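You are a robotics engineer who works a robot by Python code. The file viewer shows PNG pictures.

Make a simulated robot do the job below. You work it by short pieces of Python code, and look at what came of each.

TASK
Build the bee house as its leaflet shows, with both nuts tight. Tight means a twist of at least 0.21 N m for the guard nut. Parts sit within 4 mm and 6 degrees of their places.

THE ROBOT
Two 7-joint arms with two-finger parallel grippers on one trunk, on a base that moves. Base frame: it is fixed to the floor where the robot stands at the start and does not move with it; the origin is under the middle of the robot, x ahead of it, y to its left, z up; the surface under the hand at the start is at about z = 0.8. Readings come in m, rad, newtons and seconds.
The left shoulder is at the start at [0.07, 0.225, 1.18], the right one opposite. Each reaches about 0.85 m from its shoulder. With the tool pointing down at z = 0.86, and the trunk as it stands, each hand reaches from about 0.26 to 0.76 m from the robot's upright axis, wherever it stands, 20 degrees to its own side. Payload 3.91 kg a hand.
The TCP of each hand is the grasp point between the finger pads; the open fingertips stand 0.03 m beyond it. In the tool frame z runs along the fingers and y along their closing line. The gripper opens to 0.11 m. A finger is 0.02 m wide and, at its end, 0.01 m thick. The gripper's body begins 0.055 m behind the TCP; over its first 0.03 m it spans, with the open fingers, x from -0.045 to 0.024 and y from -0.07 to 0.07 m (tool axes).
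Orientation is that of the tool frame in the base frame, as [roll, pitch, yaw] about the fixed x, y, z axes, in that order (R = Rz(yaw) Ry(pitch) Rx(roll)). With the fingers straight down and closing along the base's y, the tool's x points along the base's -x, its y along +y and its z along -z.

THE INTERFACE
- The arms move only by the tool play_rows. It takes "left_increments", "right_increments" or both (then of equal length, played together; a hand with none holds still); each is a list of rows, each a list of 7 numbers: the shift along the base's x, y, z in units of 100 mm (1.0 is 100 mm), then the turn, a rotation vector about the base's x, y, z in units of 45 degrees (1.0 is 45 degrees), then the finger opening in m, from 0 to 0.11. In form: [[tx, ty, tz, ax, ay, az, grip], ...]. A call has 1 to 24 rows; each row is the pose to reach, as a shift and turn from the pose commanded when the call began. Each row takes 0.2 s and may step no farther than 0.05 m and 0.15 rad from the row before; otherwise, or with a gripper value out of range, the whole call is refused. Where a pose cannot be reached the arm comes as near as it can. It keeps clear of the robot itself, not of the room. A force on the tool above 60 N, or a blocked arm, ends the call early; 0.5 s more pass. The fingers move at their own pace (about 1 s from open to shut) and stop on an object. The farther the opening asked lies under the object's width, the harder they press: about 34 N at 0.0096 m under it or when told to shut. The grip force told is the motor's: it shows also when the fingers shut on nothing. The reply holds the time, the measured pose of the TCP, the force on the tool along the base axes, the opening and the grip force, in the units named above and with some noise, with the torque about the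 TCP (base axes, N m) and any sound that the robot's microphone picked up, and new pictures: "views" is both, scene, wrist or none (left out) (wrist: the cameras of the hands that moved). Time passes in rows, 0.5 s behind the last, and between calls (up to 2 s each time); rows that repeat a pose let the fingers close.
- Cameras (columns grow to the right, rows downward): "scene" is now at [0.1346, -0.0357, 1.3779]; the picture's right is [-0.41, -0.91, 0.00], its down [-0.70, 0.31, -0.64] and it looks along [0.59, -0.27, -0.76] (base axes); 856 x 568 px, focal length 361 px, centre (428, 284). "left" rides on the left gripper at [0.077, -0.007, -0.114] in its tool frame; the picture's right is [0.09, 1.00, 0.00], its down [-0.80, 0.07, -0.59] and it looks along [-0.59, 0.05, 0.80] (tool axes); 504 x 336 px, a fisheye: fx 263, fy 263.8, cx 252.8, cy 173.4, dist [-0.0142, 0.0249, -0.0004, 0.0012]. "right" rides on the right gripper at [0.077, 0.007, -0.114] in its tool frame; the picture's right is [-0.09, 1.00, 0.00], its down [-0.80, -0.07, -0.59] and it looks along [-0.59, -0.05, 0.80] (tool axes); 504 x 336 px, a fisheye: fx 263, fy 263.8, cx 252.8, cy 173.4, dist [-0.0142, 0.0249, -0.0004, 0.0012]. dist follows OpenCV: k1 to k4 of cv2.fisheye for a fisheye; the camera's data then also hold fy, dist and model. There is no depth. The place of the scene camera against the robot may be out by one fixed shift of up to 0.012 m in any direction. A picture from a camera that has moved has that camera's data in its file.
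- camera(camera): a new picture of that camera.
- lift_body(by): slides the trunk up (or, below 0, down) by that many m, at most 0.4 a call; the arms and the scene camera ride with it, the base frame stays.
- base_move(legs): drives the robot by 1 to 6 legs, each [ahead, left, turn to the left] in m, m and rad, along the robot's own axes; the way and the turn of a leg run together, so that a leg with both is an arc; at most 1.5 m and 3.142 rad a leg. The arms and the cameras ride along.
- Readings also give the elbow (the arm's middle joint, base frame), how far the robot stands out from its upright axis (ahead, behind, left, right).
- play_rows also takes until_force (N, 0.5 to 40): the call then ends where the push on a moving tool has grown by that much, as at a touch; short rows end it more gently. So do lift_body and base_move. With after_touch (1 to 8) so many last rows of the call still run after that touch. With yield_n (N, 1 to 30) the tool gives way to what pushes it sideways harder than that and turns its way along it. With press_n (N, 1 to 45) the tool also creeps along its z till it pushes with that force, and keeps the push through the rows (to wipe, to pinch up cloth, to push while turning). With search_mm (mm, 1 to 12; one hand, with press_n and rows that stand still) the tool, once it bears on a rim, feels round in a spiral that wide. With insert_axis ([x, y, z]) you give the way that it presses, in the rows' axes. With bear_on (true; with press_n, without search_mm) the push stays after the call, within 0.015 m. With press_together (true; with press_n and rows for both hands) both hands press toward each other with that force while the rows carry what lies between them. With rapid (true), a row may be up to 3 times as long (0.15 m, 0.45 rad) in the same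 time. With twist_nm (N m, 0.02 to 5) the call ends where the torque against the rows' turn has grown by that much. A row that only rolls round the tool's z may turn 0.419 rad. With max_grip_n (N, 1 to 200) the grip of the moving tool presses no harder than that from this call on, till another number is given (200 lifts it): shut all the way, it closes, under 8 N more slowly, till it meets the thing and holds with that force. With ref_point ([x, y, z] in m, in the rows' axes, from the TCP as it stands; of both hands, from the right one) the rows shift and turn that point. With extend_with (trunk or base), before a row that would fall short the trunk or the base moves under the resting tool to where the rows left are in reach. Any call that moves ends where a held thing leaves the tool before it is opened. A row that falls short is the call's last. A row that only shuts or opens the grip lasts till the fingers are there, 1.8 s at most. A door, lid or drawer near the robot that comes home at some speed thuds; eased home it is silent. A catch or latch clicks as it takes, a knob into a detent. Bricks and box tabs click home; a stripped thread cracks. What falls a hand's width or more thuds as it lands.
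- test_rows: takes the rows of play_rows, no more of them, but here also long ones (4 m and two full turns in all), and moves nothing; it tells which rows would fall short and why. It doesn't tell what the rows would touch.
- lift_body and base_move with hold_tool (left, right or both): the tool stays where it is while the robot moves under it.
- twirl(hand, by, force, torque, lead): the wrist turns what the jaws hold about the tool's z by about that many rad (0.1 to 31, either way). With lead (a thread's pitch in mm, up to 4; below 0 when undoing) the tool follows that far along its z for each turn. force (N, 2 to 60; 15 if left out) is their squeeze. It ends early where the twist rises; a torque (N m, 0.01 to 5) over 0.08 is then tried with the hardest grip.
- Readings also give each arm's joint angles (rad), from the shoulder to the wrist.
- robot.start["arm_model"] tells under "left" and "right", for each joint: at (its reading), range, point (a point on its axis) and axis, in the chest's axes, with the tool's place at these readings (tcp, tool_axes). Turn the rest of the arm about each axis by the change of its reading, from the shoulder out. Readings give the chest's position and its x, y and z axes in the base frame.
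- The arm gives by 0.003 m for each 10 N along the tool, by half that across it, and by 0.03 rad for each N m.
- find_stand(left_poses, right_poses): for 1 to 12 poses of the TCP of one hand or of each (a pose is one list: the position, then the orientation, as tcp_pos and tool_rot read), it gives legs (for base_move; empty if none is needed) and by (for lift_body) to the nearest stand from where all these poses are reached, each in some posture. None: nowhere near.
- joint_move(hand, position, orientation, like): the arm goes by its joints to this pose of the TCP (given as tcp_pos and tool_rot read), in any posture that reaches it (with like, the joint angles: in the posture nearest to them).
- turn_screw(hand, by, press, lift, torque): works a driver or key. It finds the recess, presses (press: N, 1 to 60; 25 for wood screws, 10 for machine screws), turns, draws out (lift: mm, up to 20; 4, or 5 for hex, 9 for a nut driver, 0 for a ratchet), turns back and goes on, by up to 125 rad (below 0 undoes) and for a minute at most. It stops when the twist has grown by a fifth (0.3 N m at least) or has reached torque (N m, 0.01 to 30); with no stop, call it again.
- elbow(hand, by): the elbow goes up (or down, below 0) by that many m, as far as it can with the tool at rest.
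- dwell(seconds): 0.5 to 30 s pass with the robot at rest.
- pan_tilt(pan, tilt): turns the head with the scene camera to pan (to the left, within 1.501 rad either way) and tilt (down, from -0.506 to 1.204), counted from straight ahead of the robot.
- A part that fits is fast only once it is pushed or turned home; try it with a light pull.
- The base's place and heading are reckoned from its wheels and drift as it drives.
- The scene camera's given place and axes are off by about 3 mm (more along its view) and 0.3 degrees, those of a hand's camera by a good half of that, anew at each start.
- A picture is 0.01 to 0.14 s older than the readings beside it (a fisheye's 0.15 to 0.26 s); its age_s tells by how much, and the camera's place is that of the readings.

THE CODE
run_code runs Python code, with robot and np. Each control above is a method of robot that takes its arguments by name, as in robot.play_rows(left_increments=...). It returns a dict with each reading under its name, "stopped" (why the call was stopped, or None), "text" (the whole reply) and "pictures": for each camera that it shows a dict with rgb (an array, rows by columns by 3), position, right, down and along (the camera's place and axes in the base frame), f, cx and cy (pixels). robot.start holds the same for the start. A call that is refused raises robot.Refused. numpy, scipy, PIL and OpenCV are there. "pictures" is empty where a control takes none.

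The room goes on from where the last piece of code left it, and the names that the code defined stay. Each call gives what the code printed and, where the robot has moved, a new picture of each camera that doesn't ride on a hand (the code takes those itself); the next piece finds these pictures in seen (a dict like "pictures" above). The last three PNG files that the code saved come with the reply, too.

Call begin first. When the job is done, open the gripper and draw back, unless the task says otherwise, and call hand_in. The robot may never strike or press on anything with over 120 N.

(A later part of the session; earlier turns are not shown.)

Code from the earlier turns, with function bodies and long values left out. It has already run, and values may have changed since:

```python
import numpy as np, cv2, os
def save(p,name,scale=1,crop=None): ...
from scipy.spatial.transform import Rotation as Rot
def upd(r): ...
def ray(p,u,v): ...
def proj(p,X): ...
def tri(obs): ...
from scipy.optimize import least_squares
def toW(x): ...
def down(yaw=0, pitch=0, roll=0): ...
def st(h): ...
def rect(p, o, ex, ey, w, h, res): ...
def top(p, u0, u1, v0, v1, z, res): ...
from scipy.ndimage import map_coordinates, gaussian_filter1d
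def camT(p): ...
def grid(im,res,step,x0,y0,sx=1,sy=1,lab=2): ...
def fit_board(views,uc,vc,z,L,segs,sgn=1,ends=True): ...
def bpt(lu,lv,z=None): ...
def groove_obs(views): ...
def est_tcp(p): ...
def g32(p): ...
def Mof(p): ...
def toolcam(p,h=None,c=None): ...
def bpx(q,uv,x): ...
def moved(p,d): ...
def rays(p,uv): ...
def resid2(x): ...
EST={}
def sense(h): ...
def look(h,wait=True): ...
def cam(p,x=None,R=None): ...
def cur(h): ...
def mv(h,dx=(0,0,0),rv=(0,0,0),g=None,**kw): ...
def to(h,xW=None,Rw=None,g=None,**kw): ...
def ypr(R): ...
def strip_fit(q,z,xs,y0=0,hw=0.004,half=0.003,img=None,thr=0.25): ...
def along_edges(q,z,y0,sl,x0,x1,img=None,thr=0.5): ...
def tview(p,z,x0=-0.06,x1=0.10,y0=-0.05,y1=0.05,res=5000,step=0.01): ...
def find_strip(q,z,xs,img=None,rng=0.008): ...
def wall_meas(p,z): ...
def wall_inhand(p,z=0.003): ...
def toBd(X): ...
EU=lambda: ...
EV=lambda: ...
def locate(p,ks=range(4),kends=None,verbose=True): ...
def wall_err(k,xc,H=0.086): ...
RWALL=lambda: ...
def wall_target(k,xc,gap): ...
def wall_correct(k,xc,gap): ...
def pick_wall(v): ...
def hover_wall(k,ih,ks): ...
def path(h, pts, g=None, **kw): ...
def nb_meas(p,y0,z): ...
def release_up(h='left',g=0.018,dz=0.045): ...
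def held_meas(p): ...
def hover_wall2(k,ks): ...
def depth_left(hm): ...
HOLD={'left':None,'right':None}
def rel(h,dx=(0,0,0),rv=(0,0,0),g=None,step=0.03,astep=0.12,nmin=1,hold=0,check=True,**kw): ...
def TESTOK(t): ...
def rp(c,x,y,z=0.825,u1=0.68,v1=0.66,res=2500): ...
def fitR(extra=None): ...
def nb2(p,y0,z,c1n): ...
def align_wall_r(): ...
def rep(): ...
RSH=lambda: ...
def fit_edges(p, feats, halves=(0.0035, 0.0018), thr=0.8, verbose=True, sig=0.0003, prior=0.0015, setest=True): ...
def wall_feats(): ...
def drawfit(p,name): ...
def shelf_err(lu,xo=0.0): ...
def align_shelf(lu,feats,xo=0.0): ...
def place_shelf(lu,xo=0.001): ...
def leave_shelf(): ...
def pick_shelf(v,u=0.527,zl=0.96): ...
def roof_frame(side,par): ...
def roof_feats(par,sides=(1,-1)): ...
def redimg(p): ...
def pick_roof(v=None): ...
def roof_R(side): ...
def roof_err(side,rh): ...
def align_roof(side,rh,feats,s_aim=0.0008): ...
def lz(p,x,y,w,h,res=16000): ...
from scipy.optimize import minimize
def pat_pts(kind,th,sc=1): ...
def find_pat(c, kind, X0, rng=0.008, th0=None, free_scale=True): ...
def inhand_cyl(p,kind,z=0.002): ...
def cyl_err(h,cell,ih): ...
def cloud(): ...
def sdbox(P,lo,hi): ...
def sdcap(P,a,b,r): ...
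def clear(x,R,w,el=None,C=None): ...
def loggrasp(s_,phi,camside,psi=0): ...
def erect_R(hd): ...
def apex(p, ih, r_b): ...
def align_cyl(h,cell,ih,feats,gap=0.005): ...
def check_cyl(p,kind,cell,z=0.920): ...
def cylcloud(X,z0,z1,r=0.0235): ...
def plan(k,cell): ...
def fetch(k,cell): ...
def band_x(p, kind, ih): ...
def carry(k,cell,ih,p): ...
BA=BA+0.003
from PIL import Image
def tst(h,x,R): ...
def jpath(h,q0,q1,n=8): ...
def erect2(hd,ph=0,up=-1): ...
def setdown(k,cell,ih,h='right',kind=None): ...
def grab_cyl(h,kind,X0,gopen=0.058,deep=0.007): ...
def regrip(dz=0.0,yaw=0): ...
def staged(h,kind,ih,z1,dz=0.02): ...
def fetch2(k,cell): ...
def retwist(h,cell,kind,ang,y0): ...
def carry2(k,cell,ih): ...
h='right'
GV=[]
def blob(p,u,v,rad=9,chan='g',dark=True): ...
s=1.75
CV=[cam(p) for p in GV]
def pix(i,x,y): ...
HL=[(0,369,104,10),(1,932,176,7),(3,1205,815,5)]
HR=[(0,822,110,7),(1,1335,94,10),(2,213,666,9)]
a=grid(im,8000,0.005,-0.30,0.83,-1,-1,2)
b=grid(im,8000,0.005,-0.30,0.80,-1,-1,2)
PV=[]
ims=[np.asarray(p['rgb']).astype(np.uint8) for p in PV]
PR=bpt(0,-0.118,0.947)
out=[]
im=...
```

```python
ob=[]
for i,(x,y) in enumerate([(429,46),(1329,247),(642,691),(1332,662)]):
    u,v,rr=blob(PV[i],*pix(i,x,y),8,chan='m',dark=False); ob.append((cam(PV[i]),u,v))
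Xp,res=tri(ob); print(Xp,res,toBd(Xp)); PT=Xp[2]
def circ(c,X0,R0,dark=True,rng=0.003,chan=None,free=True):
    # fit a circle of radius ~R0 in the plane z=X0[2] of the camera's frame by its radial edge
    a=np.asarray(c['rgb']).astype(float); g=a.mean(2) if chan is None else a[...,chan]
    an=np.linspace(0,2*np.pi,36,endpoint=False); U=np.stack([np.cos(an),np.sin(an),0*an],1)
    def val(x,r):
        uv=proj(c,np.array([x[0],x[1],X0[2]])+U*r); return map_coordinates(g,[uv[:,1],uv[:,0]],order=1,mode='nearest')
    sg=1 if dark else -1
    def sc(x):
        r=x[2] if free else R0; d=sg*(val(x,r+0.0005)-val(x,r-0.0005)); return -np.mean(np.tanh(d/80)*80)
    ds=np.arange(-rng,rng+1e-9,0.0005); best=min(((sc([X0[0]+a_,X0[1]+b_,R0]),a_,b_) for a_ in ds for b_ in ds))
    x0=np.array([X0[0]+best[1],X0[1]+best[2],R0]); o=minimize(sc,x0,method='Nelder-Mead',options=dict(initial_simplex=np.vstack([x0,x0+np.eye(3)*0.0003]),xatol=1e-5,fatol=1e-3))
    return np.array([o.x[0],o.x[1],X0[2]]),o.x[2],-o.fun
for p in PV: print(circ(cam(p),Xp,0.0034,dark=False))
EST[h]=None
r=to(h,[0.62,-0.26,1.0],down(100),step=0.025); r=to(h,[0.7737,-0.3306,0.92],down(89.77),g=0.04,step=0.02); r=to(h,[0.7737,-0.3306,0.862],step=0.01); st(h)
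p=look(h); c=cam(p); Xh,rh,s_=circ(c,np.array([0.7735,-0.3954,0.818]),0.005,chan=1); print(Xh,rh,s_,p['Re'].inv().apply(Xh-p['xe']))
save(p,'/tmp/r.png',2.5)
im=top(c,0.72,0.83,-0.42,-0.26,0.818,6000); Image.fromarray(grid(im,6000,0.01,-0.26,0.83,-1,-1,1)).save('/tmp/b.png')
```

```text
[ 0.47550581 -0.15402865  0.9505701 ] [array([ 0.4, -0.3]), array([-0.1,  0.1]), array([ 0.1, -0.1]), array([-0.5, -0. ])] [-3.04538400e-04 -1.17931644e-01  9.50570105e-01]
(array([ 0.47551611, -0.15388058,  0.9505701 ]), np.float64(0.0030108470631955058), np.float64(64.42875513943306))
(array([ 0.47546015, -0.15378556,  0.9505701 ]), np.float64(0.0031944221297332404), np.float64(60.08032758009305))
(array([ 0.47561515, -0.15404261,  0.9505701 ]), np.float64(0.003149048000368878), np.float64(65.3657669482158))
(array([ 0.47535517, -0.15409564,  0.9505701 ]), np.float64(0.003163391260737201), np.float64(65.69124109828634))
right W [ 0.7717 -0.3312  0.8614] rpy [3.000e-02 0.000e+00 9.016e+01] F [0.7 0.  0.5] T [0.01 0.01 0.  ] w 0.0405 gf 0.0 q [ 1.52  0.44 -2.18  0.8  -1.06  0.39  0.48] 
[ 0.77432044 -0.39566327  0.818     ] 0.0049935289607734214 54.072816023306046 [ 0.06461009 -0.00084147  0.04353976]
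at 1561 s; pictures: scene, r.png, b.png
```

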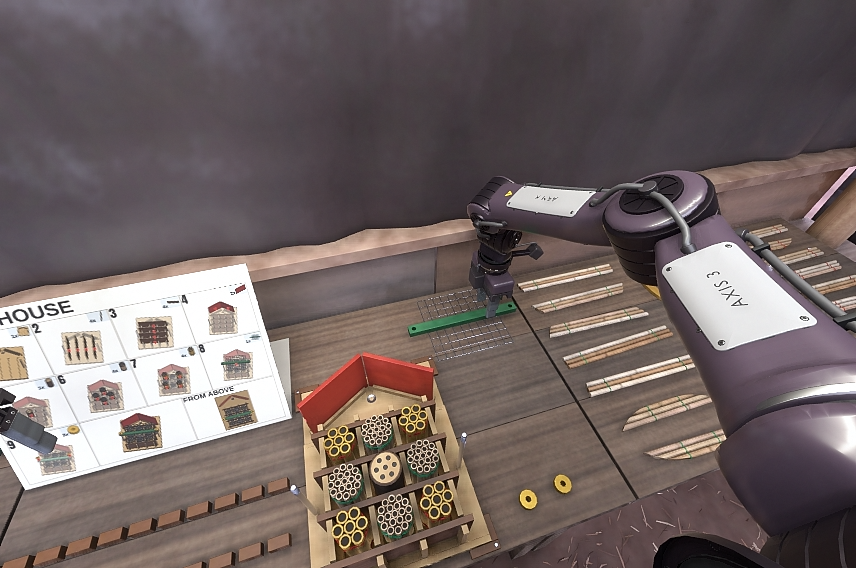

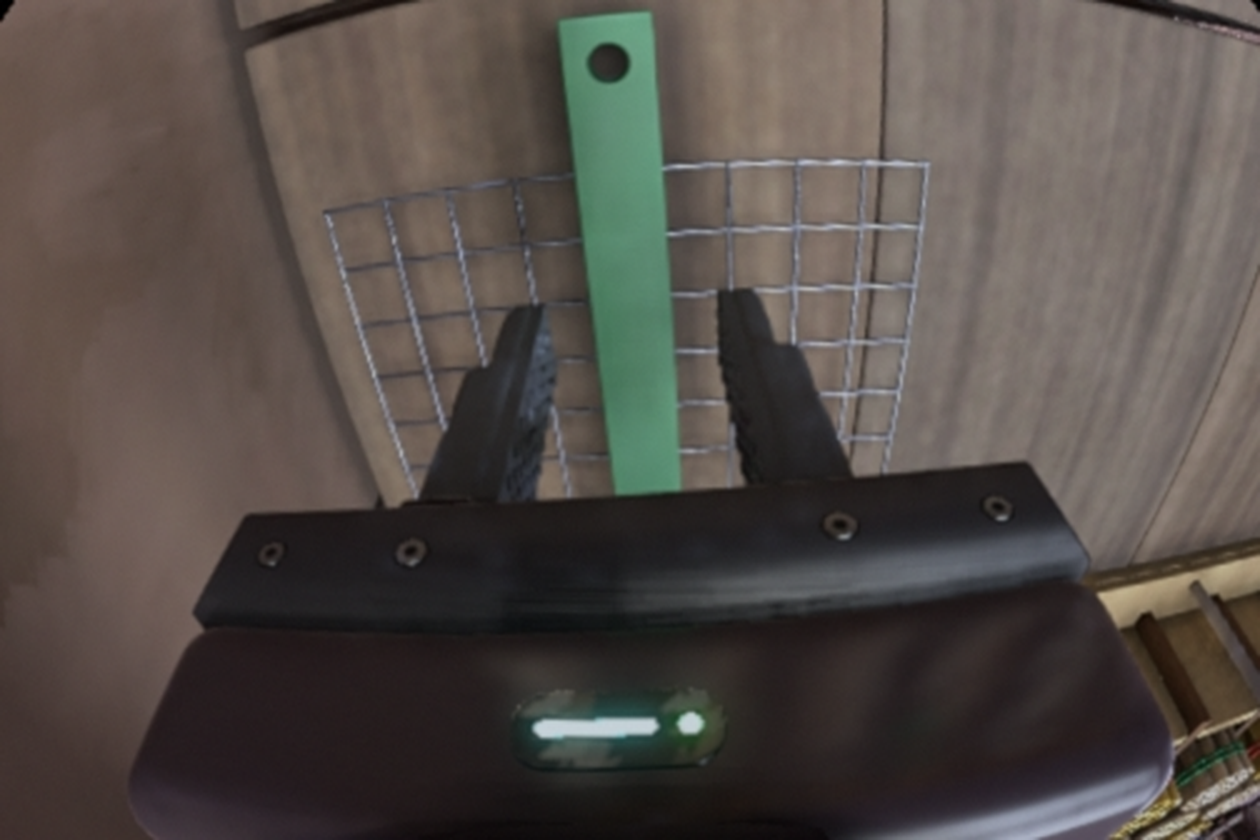

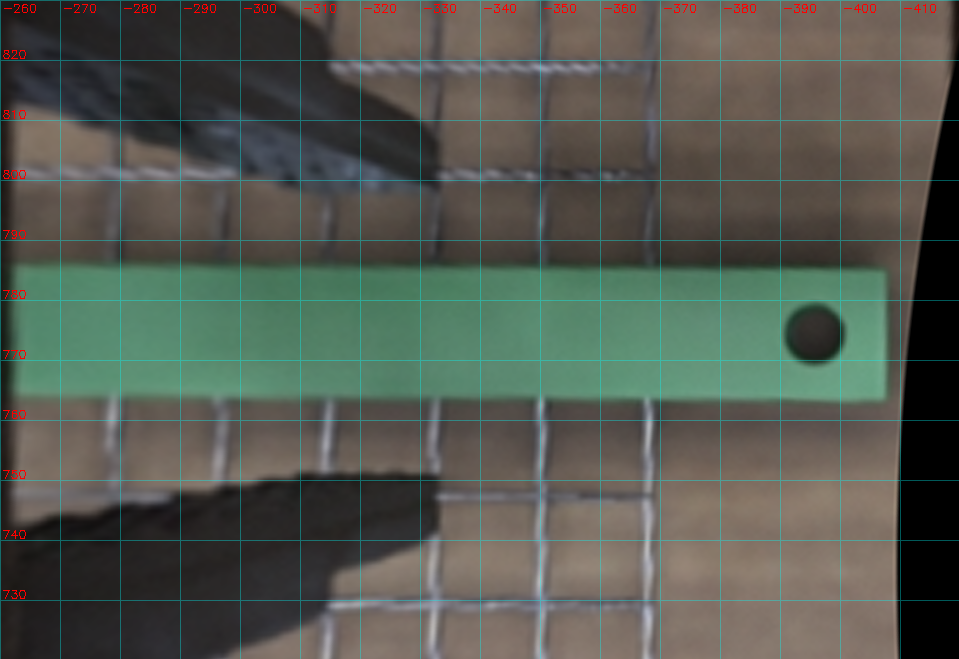

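```python
r=to(h,[0.7746,-0.3306,0.838],g=0.034,step=0.005,until_force=3); st(h); assert not r['stopped']
r=mv(h,[0,0,-0.013],step=0.001,until_force=2.5); st(h); zt=cur(h)[0][2]
r=mv(h,[0,0,0.0012],hold=1); r=upd(robot.dwell(seconds=1)); st(h)
r=mv(h,g=0.0,hold=6); st(h); HOLD[h]=r[h+'_grip_width']; assert 0.017<HOLD[h]<0.024
r=mv(h,[0,0,0.007],step=0.002,until_force=6); r=upd(robot.dwell(seconds=1.5)); st(h)
p=look(h); q=toolcam(p); save(p,'/tmp/r.png',2.5)
for z in [0.010,0.012,0.014]: print(circ(q,np.array([0.065,0,z]),0.005,chan=1))
```

```text
right W [ 0.7735 -0.3291  0.8367] rpy [ 9.000e-02 -0.000e+00  9.016e+01] F [ 0.6 -0.6 -0.7] T [-0.03  0.01  0.  ] w 0.0342 gf 0.1 q [ 1.46  0.4  -2.19  0.71 -1.02  0.41  0.46] 
right W [ 0.775  -0.3304  0.8321] rpy [2.100e-01 6.000e-02 9.005e+01] F [ 0.  -1.1  0.6] T [-0.02 -0.02 -0.01] w 0.0342 gf 0.2 q [ 1.45  0.38 -2.2   0.68 -1.02  0.42  0.46] STOP: stopped in row 7 (right hand): the force on the tool changed by as much as was asked; the commanded pose now lies on the row's line, as far along as the tool got
right W [ 0.7738 -0.3308  0.8326] rpy [2.100e-01 6.000e-02 9.005e+01] F [ 0.5  0.4 -0.4] T [-0.01  0.03 -0.01] w 0.0342 gf 0.0 q [ 1.45  0.39 -2.19  0.7  -1.02  0.42  0.46] 
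right W [ 0.7737 -0.3306  0.8328] rpy [3.200e-01 6.000e-02 9.016e+01] F [1.1 0.1 0.5] T [-0.06  0.08 -0.03] w 0.0208 gf 33.7 q [ 1.45  0.39 -2.19  0.69 -1.02  0.42  0.46] 
right W [ 0.7748 -0.3299  0.8414] rpy [ 0.21  0.17 90.05] F [ 0.2 -0.4 -0.5] T [-0.02 -0.01  0.02] w 0.0208 gf 33.8 q [ 1.47  0.39 -2.19  0.7  -1.03  0.42  0.46] 
(array([6.62341170e-02, 4.45699767e-05, 1.00000000e-02]), np.float64(0.00480054804015796), np.float64(63.26022263173728))
(array([ 6.60938964e-02, -5.29729727e-05,  1.20000000e-02]), np.float64(0.004873098511563603), np.float64(62.947243282614764))
(array([ 0.06594226, -0.00012722,  0.014     ]), np.float64(0.004953626845653364), np.float64(62.634371931919))
at 1571 s; pictures: scene, r.png
```

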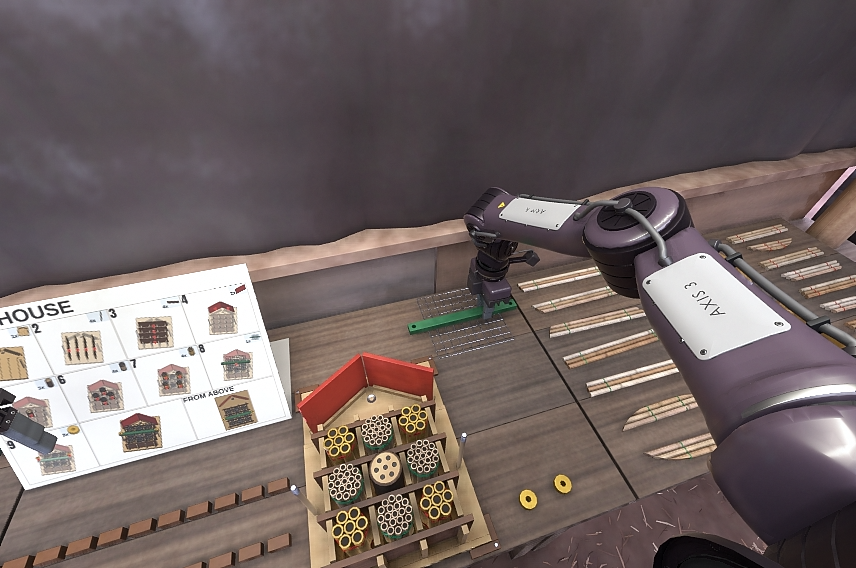

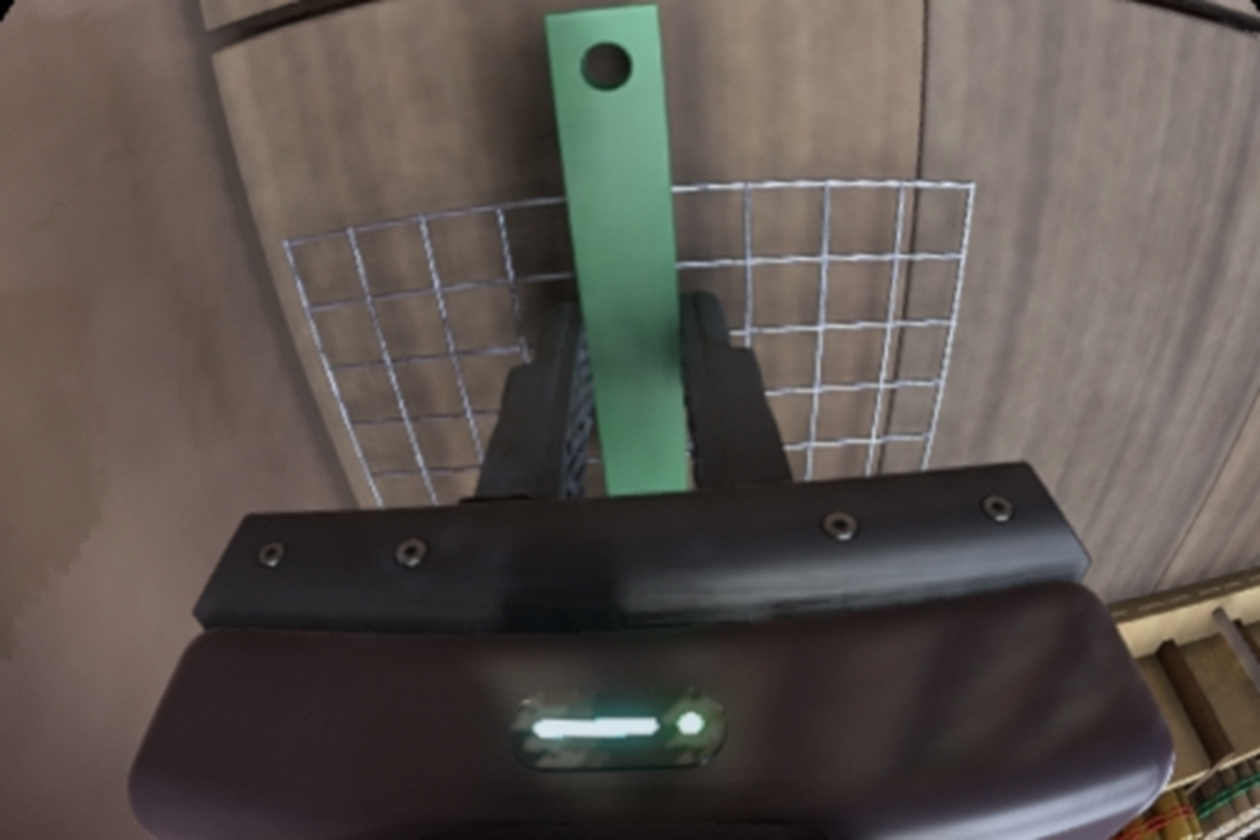

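```python
from scipy.ndimage import gaussian_filter
MP=0.174/9
def mesh_fit(p,g0,verbose=True,draw=None):
    q=toolcam(p); a=np.asarray(p['rgb']).astype(float); I=a[...,2]; I=gaussian_filter(I,0.5)
    pts=[]
    for k in range(10):
        w=-0.087+k*MP
        for j in range(9):
            for fr in [0.3,0.5,0.7]:
                s_=-0.087+(j+fr)*MP
                pts.append((w,s_,0,1,0)); pts.append((s_,w,0,0,1))
    pts=np.array(pts); g=np.array(g0,float)
    T=lambda g,P: Rot.from_rotvec(g[3:]).apply(P)+g[:3]
    Pt=T(g,pts[:,:3]); uv=proj(q,Pt)
    ok=(np.abs(Pt[:,1])>0.016)&(Pt[:,0]>-0.035)&(uv[:,1]>3)&(uv[:,1]<180)&~((np.abs(Pt[:,1])<0.048)&(Pt[:,0]<0.016))
    pts=pts[ok]; hole=None
    for half in [0.004,0.002]:
        ts=np.arange(-half,half+1e-9,0.0001); ob=[]
        for P in pts:
            n=np.array([P[3],P[4],0]); t=np.array([P[4],P[3],0]); pr=0
            for dt in [-0.002,0,0.002]:
                uv=proj(q,T(g,P[:3]+ts[:,None]*n+dt*t)); pr=pr+map_coordinates(I,[uv[:,1],uv[:,0]],order=3,prefilter=False)/3
            k=pr.argmax()
            if 3<k<len(ts)-4 and pr[k]-max(pr[0],pr[-1])>10: ob.append(np.r_[P,proj(q,T(g,(P[:3]+ts[k]*n)[None]))[0]])
        ob=np.array(ob); D=np.array([ray(q,u,v) for u,v in ob[:,5:]])
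        Xh,rh,sh=circ(q,T(g,np.array([[0.118,0,-0.015]]))[0],0.005,chan=1); Dh=(Xh-q['position'])
        def f(g):
            Ri=Rot.from_rotvec(g[3:]).inv(); o=Ri.apply(q['position']-g[:3]); d=Ri.apply(D); X=o+d*(-o[2]/d[:,2])[:,None]
            dh=Ri.apply(Dh); H=o+dh*((-0.015-o[2])/dh[2])
            return np.r_[((X-ob[:,:3])[:,:2]*ob[:,3:5]).sum(1)/0.00025,(H[:2]-[0.118,0])/0.00015]
        s=least_squares(f,g,loss='cauchy',x_scale=0.001); g=s.x
    if verbose: print('mesh n',len(ob),'of',len(pts),'pos',np.round(g[:3]*1000,2),'rot mrad',np.round(g[3:]*1000,1),'rms',round(np.std(s.fun[np.abs(s.fun)<2.5])*0.25,2),'hole res',np.round(s.fun[-2:]*0.15,2),'r',round(rh*1000,2))
    return g
gg=mesh_fit(p,[-0.052,0,0.0298,0,0,0])
r=mv(h,[0,0,0.011],step=0.003); p=look(h); gg=mesh_fit(p,gg); z=cur(h)[0][2]
for w in [[0.735,-0.336],[0.70,-0.340],[0.655,-0.342]]:
    r=to(h,[w[0],w[1],z],step=0.005,until_force=3); assert not r['stopped']; p=look(h); g2=mesh_fit(p,gg); assert np.abs(g2[:3]-gg[:3]).max()<0.002
st(h)
```

```text
mesh n 114 of 130 pos [-51.96  -0.29  28.81] rot mrad [7.4 1.9 0.9] rms 0.09 hole res [-0.04 -0.05] r 4.94
mesh n 116 of 129 pos [-51.98  -0.27  28.8 ] rot mrad [7.  0.4 0.8] rms 0.09 hole res [ 0.03 -0.04] r 4.98
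mesh n 108 of 129 pos [-51.85  -0.41  28.9 ] rot mrad [5.9 2.  2.2] rms 0.1 hole res [-0.05  0.03] r 5.07
mesh n 114 of 129 pos [-51.92  -0.33  28.93] rot mrad [6.6 2.6 1.1] rms 0.1 hole res [-0.07  0.01] r 4.98
mesh n 107 of 129 pos [-51.9   -0.35  28.94] rot mrad [6.7 2.2 1.4] rms 0.09 hole res [-0.12  0.03] r 4.9
right W [ 0.654  -0.3406  0.8496] rpy [ 9.00e-02 -2.90e-01  9.01e+01] F [-0.2 -0.4 -0.6] T [-0.04 -0.    0.  ] w 0.0208 gf 34.3 q [ 1.61  0.86 -2.15  1.48 -1.02  0.08  0.64]
at 1581 s; pictures: scene
```

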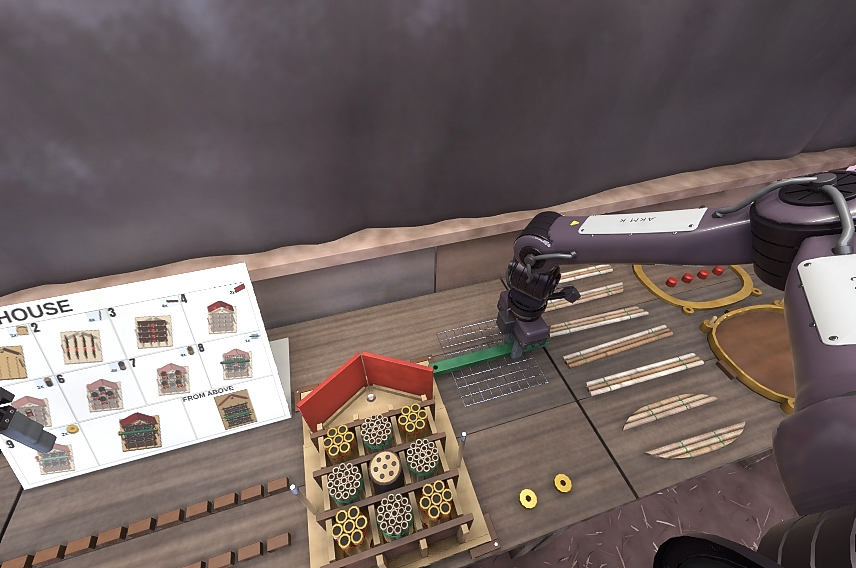

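```python
while cur(h)[0][2]<1.003:
    r=mv(h,[0,0,min(0.04,1.005-cur(h)[0][2])],step=0.005,until_force=4); assert not r['stopped']; p=look(h); g2=mesh_fit(p,gg); assert np.abs(g2[:3]-gg[:3]).max()<0.002
st(h)
r=upd(robot.base_move(legs=[[-0.075,0,0]])); EST['left']=EST['right']=None; print(r['stopped'],r['robot x, y, heading'],toW([*r['robot x, y, heading'][:2],0])); st('right'); st('left')
p=look(h); g2=mesh_fit(p,gg)
print(tst('right',[0.476,-0.088,1.0],down(89.7)))
print(tst('left',[0.476,0.142,0.99],down(90)))
```

```text
mesh n 99 of 129 pos [-51.89  -0.35  28.88] rot mrad [6.9 1.5 1.7] rms 0.09 hole res [0.03 0.06] r 5.08
mesh n 97 of 129 pos [-51.86  -0.35  28.84] rot mrad [6.1 1.6 1.4] rms 0.11 hole res [0.03 0.06] r 5.11
mesh n 97 of 129 pos [-51.88  -0.35  28.92] rot mrad [6.1 1.8 1.5] rms 0.1 hole res [0.04 0.01] r 5.14
mesh n 98 of 129 pos [-51.87  -0.33  28.94] rot mrad [6.3 3.1 1.3] rms 0.11 hole res [ 0.04 -0.01] r 5.12
right W [ 0.6547 -0.3428  1.0065] rpy [ 9.00e-02 -2.90e-01  9.01e+01] F [ 0.6 -0.8 -1. ] T [-0.06 -0.01 -0.01] w 0.0208 gf 34.2 q [ 1.95  0.95 -2.09  1.65 -1.34  0.2   0.67] 
None [0.1335, -0.2375, -0.301] [ 0.07620535 -0.0178758   0.        ]
right W [ 0.579  -0.3429  1.0069] rpy [-3.00e-02 -2.90e-01  9.01e+01] F [-0.5 -0.1 -1. ] T [0.01 0.   0.  ] w 0.0208 gf 33.7 q [ 1.95  0.95 -2.09  1.65 -1.34  0.2   0.66] 
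left W [0.5279 0.4094 1.0153] rpy [ 1.5000e-01  1.1000e-01 -1.7971e+02] F [0.1 0.8 0.3] T [0.03 0.01 0.03] w 0.0752 gf 0.1 q [ 2.25  1.2  -2.4   1.7  -1.35  0.2  -1.14] 
mesh n 103 of 129 pos [-51.88  -0.36  28.92] rot mrad [6.2 2.9 1.1] rms 0.14 hole res [ 0.08 -0.06] r 5.13
every row is in reach
every row is in reach
at 1594 s; pictures: scene
```

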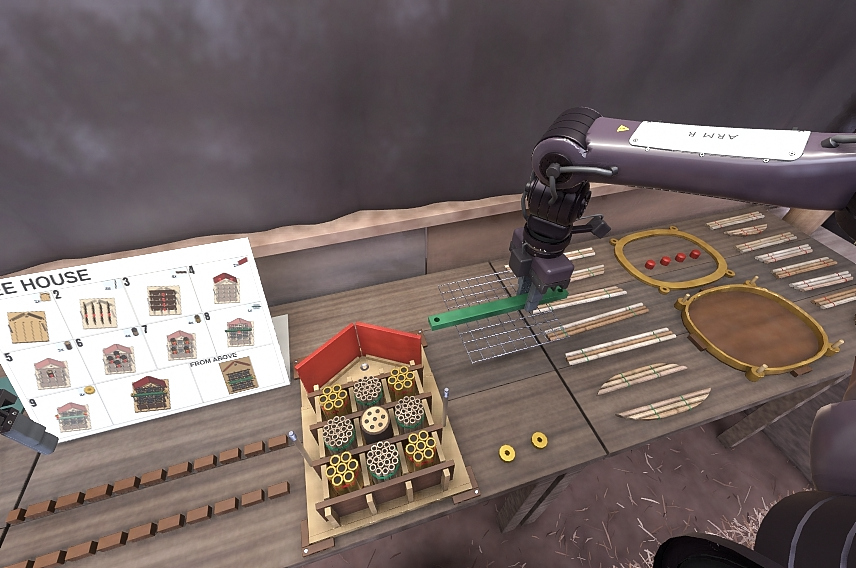

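```python
r=to('left',[0.478,0.145,1.01],down(90),g=0.09,step=0.025); r=to('left',[0.478,0.145,0.995],step=0.01); st('left'); EST['left']=None
pl=look('left'); x0=pl['xe'].copy(); fit_edges(pl,wall_feats(),halves=(0.006,0.003,0.0018),prior=0.004); drawfit(pl,'/tmp/a.png')
cl=cam(pl); XL,rl,sl=circ(cl,bpt(0,0.118,PT),0.0032,dark=False); print(XL,rl,sl,toBd(XL))
LX,LR=pl['xe'].copy(),pl['Re']
Rg=down(90+np.degrees(BA)); tp=bpt(0,-0.118+0.066,1.005)
r=to('right',tp,Rg,step=0.012,until_force=4); st('right'); assert not r['stopped']
p=look('right'); g2=mesh_fit(p,gg); save(p,'/tmp/r.png',2.5)
pl2=look('left'); save(pl2,'/tmp/l.png',2.5)
```

```text
left W [0.4798 0.1441 0.9951] rpy [-3.000e-02 -1.100e-01  9.005e+01] F [ 0.2 -0.  -0.7] T [ 0.01 -0.02  0.01] w 0.0901 gf 0.1 q [ 2.1   0.68 -2.23  2.13 -1.1   0.18 -1.78] 
fit n 3 inliers u/v 2 1 d [-0.1   0.79 -0.01  0.    0.   -0.03] rms 0.08
[0.47683219 0.08153933 0.9505701 ] 0.00300183605861758 70.08998398138507 [-1.56009077e-04  1.17640016e-01  9.50570105e-01]
right W [ 0.475  -0.0869  1.0051] rpy [ 2.600e-01 -6.000e-02  8.953e+01] F [ 0.   0.5 -0.9] T [-0.07 -0.01  0.02] w 0.0208 gf 33.6 q [ 1.92  0.45 -1.95  2.02 -1.23  0.19  1.56] 
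mesh n 104 of 129 pos [-51.85  -0.34  28.95] rot mrad [ 3.1  4.7 -0.4] rms 0.17 hole res [0.28 0.18] r 5.28
at 1611 s; pictures: scene, a.png, r.png, l.png
```

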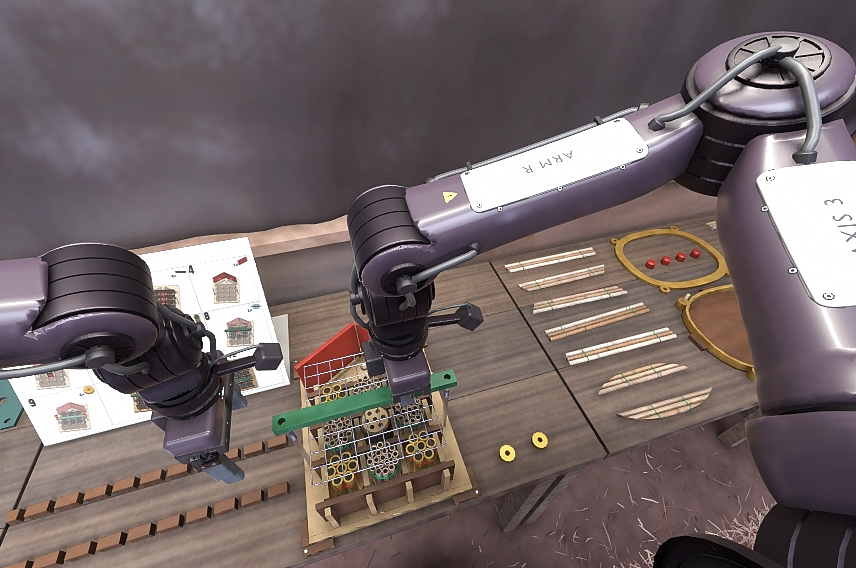

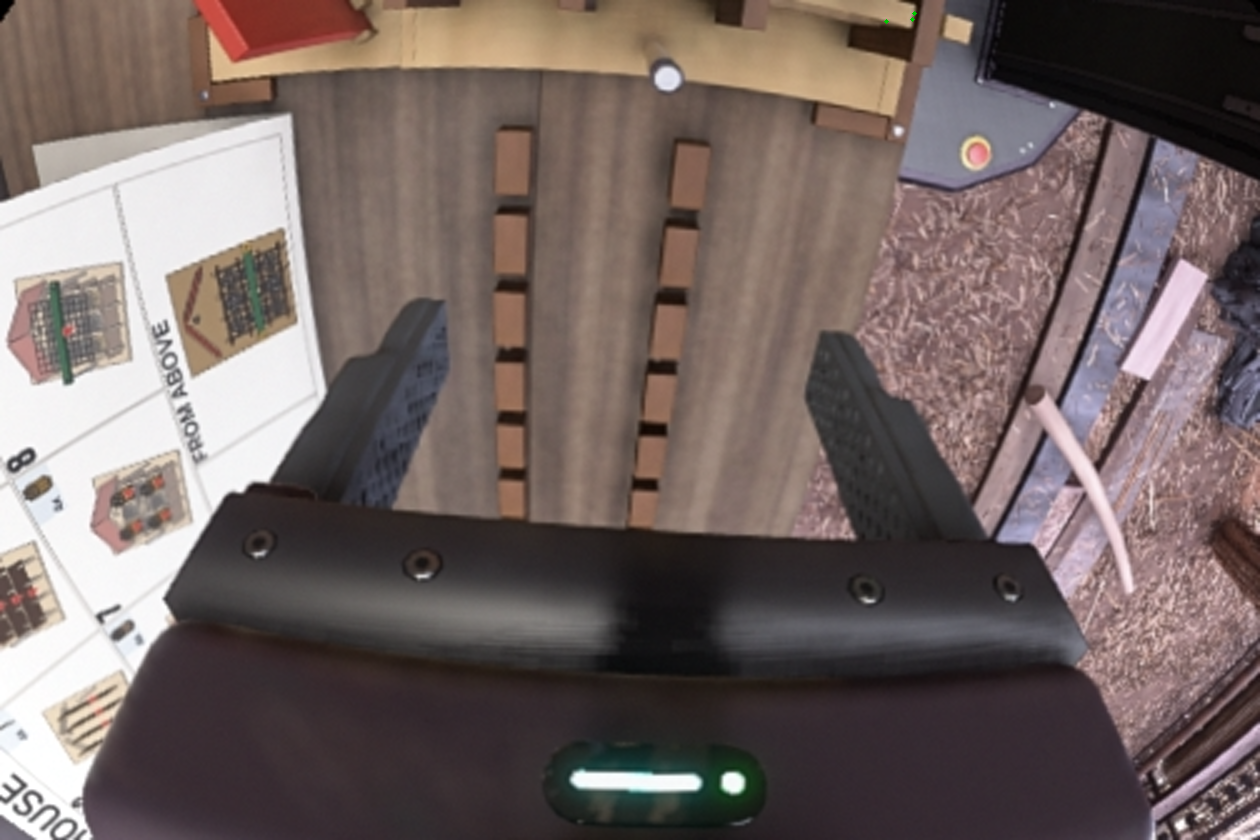

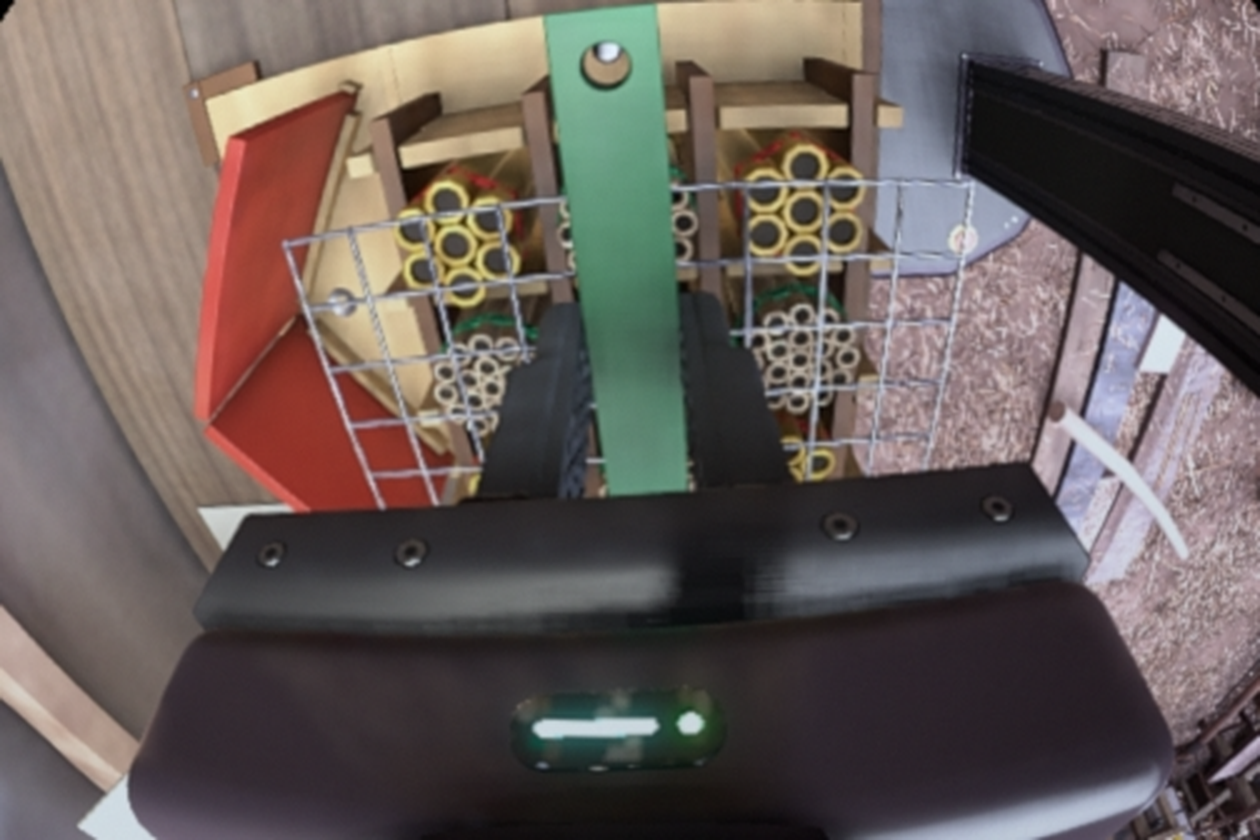

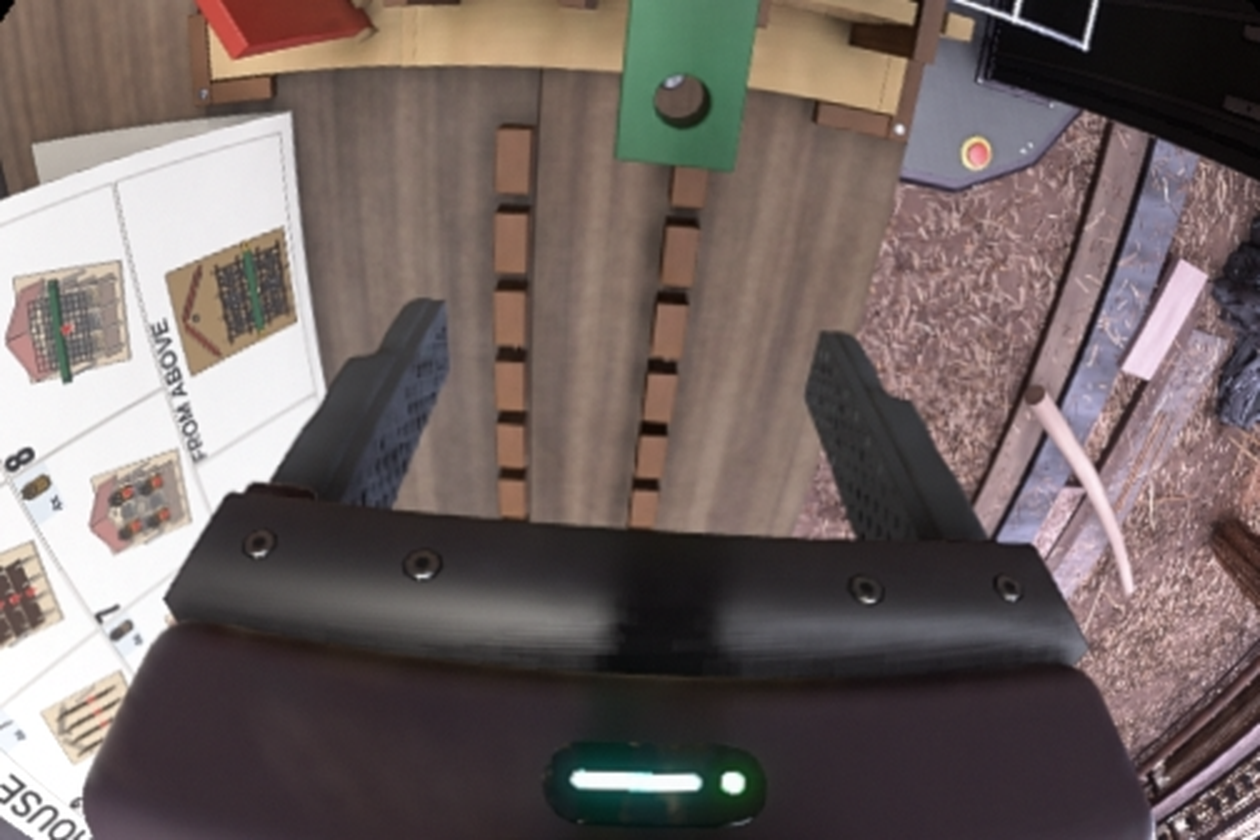

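```python
def holes(show_=True):
    p=look('right'); pl=look('left',wait=False); x,R=p['xe'],p['Re']
    HRw=x+R.apply([0.066,-0.0001,0.014]); HLw=x+R.apply([-0.170,-0.0005,0.014]); out=[]; ims=[]
    for pp,H,sg in [(p,HRw,-1),(pl,HLw,1)]:
        c=cam(pp); a=np.asarray(pp['rgb']).astype(float); cg=dict(c); cg['rgb']=np.repeat((np.clip(a[...,1]-a[...,0],0,255)*2.5)[...,None],3,2)
        Xh,rh,sh=circ(cg,H,0.005,rng=0.004)
        cb=dict(c); cb['rgb']=np.repeat(a[...,0:1],3,2)
        Xq,rq,sq=circ(cb,np.array([Xh[0],Xh[1],PT]),0.0031,dark=False,rng=0.003,free=False)
        print('right' if sg<0 else 'left','hole',np.round(Xh,4),round(rh*1000,2),round(sh),'post',np.round(Xq,4),round(sq),'post-hole',np.round((Xq-Xh)[:2]*1000,2)); out.append((Xq-Xh)[:2])
        im=top(c,Xh[0]-0.014,Xh[0]+0.014,Xh[1]-0.014,Xh[1]+0.014,H[2],20000).copy()
        for Xc,rr,col in [(Xh,rh,(255,0,0)),(Xq,0.0031,(0,0,255))]:
            for an in np.linspace(0,2*np.pi,24):
                P=Xc+rr*np.array([np.cos(an),np.sin(an),0]); P=c['position']+(P-c['position'])*(H[2]-c['position'][2])/(P[2]-c['position'][2])
                cv2.circle(im,(int((Xh[1]+0.014-P[1])*20000),int((Xh[0]+0.014-P[0])*20000)),2,col,-1)
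        ims.append(im[:555,:555])
    if show_: Image.fromarray(np.hstack(ims[::-1])).save('/tmp/b.png')
    return out
r=mv('right',[0,0,0.983-cur('right')[0][2]],step=0.003,until_force=2.5); st('right'); assert not r['stopped']
eR,eL=holes()
```

```text
right W [ 0.4759 -0.087   0.9833] rpy [ 0.26 -0.11 89.53] F [-0.3 -0.1 -0.3] T [-0.03 -0.01  0.03] w 0.0208 gf 34.1 q [ 1.88  0.43 -1.98  2.   -1.21  0.14  1.55] 
right hole [ 0.4758 -0.1541  0.9684] 4.77 64 post [ 0.4757 -0.1564  0.9506] 43 post-hole [-0.03 -2.27]
left hole [0.4778 0.0827 0.9692] 4.8 54 post [0.4769 0.0804 0.9506] 37 post-hole [-0.89 -2.33]
at 1613 s; pictures: scene, b.png
```

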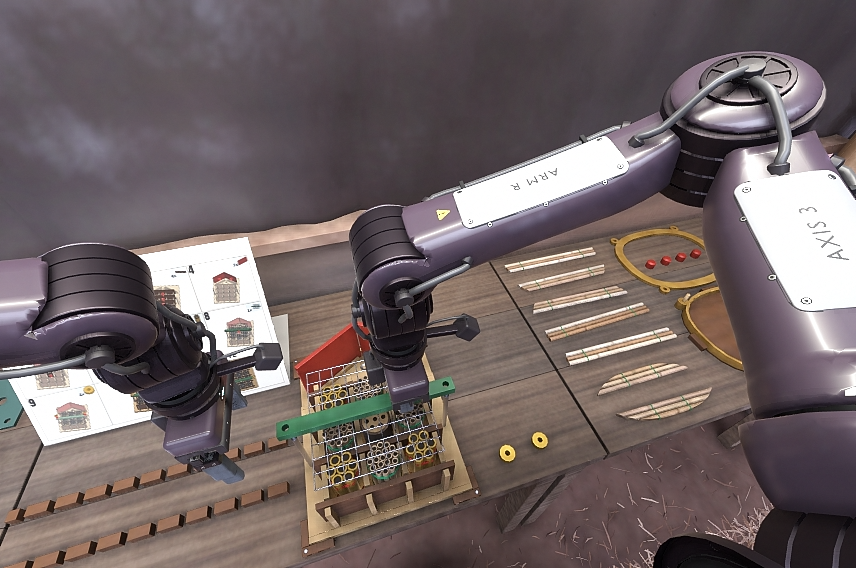

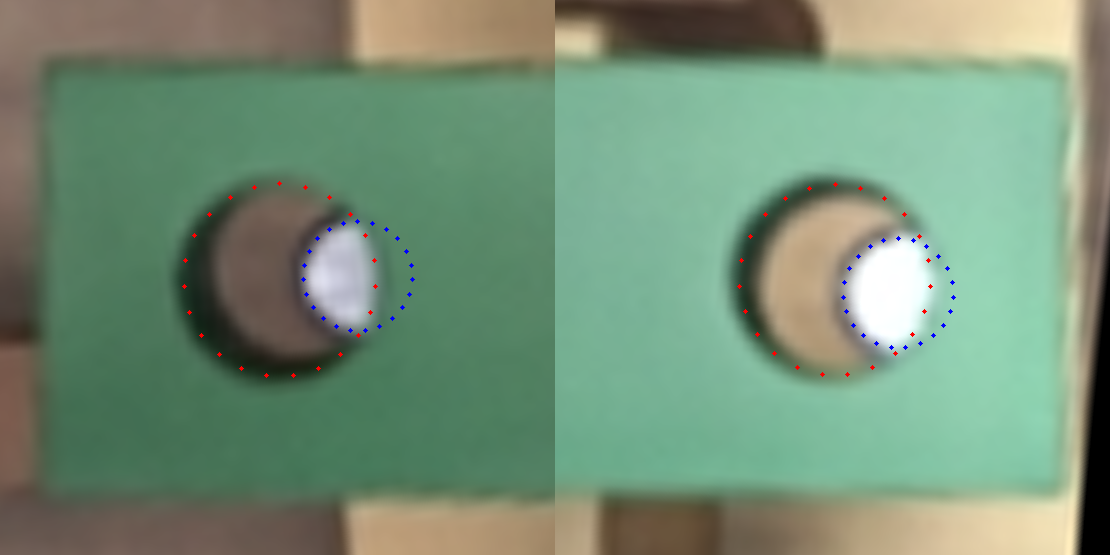

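```python
for it in range(4):
    dv=(eR[1]+eL[1])/2; yaw=-(eL[0]-eR[0])/0.236; du=eR[0]+(eL[0]-eR[0])*0.066/0.236
    if max(abs(dv),abs(eR[0]),abs(eL[0]))<0.00055: break
    k=0.85 if it==0 else 0.7
    r=mv('right',[du*k,dv*k,0],[0,0,yaw*k],hold=1); st('right'); eR,eL=holes()
```

```text
right W [ 0.4768 -0.0892  0.9824] rpy [ 0.26 -0.11 89.53] F [ 1.2 -0.5 -1. ] T [-0.04 -0.02 -0.04] w 0.0208 gf 34.1 q [ 1.88  0.44 -1.98  2.   -1.21  0.14  1.54] 
right hole [ 0.4765 -0.156   0.9682] 4.76 60 post [ 0.4761 -0.1559  0.9506] 66 post-hole [-0.44  0.11]
left hole [0.4782 0.0802 0.9685] 4.8 54 post [0.477  0.0803 0.9506] 71 post-hole [-1.2  0. ]
right W [ 0.4744 -0.0894  0.9834] rpy [ 0.21 -0.11 90.05] F [-0.6 -0.4 -0.6] T [-0.04 -0.01 -0.05] w 0.0208 gf 33.6 q [ 1.88  0.44 -1.98  2.01 -1.21  0.14  1.54] 
right hole [ 0.4763 -0.156   0.9682] 4.75 61 post [ 0.4763 -0.156   0.9506] 67 post-hole [-0.04 -0.  ]
left hole [0.4757 0.0801 0.9688] 4.8 54 post [0.477  0.0805 0.9506] 44 post-hole [1.34 0.32]
right W [ 0.4744 -0.0893  0.9834] rpy [ 0.32 -0.11 90.05] F [-0.1  0.1 -0.2] T [-0.03 -0.02  0.03] w 0.0208 gf 34.6 q [ 1.88  0.44 -1.98  2.01 -1.21  0.14  1.54] 
right hole [ 0.4763 -0.1559  0.9682] 4.74 62 post [ 0.4763 -0.1559  0.9506] 68 post-hole [-0.03 -0.03]
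left hole [0.4757 0.0801 0.9689] 4.8 51 post [0.4771 0.0804 0.9506] 41 post-hole [1.37 0.33]
right W [ 0.4757 -0.0887  0.9839] rpy [ 0.26  0.   89.64] F [ 0.1 -0.4 -1. ] T [-0.04 -0.01  0.04] w 0.0208 gf 33.9 q [ 1.88  0.44 -1.98  2.   -1.21  0.14  1.54] 
right hole [ 0.4761 -0.1561  0.9688] 4.72 60 post [ 0.4757 -0.1556  0.9506] 67 post-hole [-0.31  0.52]
left hole [0.478  0.0797 0.9686] 4.81 53 post [0.4773 0.0802 0.9506] 70 post-hole [-0.74  0.53]
at 1617 s; pictures: scene, b.png
```

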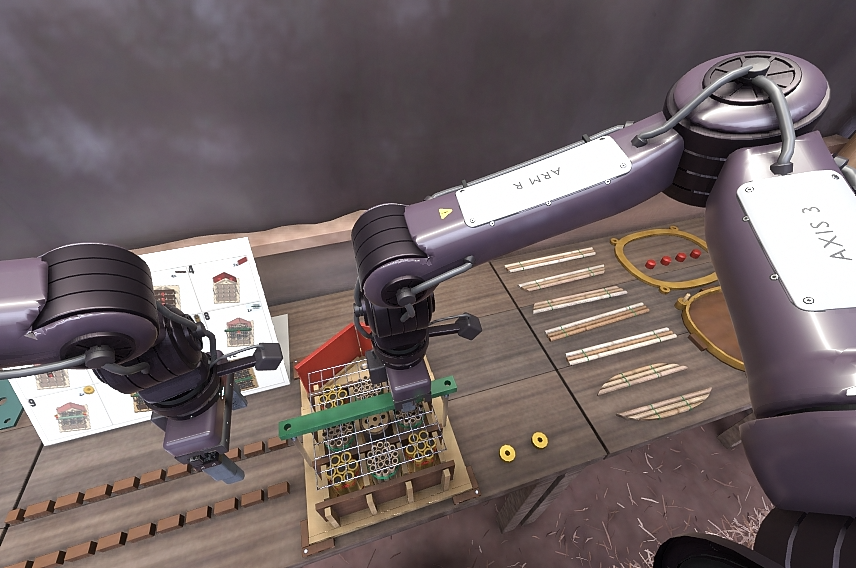

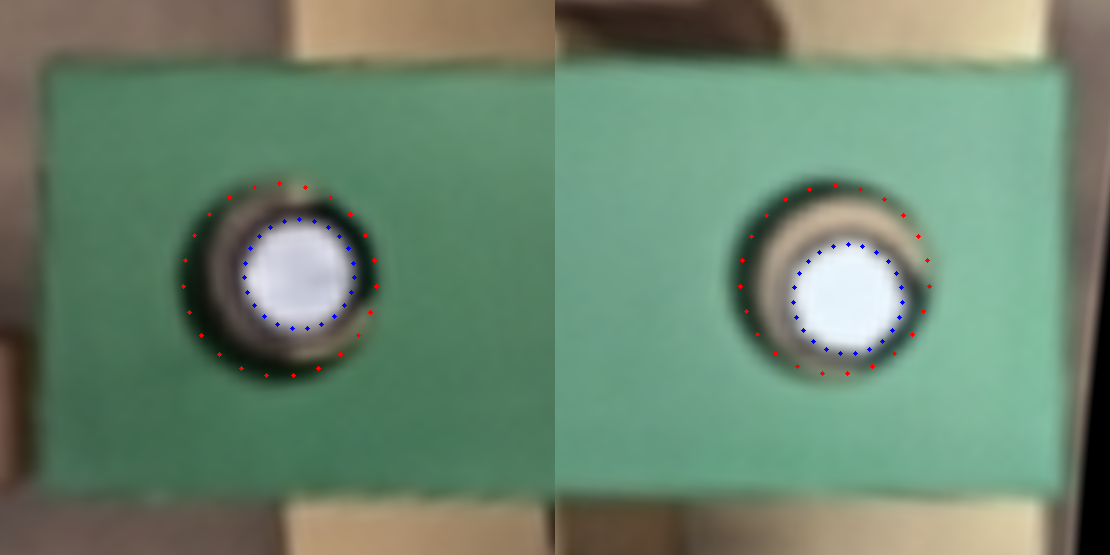

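```python
r=mv('right',[-0.0004,0.0003,-0.0025],step=0.001,until_force=2.5); st('right'); eR,eL=holes()
assert max(np.linalg.norm(eR),np.linalg.norm(eL))<0.0011
r=mv('right',[0,0,-0.010],step=0.001,until_force=3); st('right')
p=look('right'); g2=mesh_fit(p,gg); save(p,'/tmp/r.png',2); pl=look('left',wait=False); save(pl,'/tmp/l.png',2)
```

```text
right W [ 0.4762 -0.0882  0.9811] rpy [ 0.26  0.   89.64] F [-0.3 -0.1 -0.8] T [-0.    0.01  0.  ] w 0.0208 gf 33.9 q [ 1.87  0.44 -1.98  2.   -1.21  0.13  1.54] 
right hole [ 0.4758 -0.1556  0.9662] 4.72 59 post [ 0.4755 -0.1553  0.9506] 67 post-hole [-0.3   0.26]
left hole [0.4781 0.0799 0.9663] 4.75 52 post [0.4772 0.0802 0.9506] 72 post-hole [-0.91  0.35]
right W [ 0.4763 -0.0892  0.9705] rpy [ 0.26  0.   89.64] F [-0.5  0.  -0.7] T [-0.04 -0.01  0.05] w 0.0208 gf 33.9 q [ 1.85  0.43 -1.99  1.99 -1.19  0.11  1.54] 
mesh n 101 of 129 pos [-51.79  -0.39  29.  ] rot mrad [ 3.   4.6 -0.6] rms 0.18 hole res [-0.15  0.15] r 4.95
at 1622 s; pictures: scene, b.png, r.png, l.png
```

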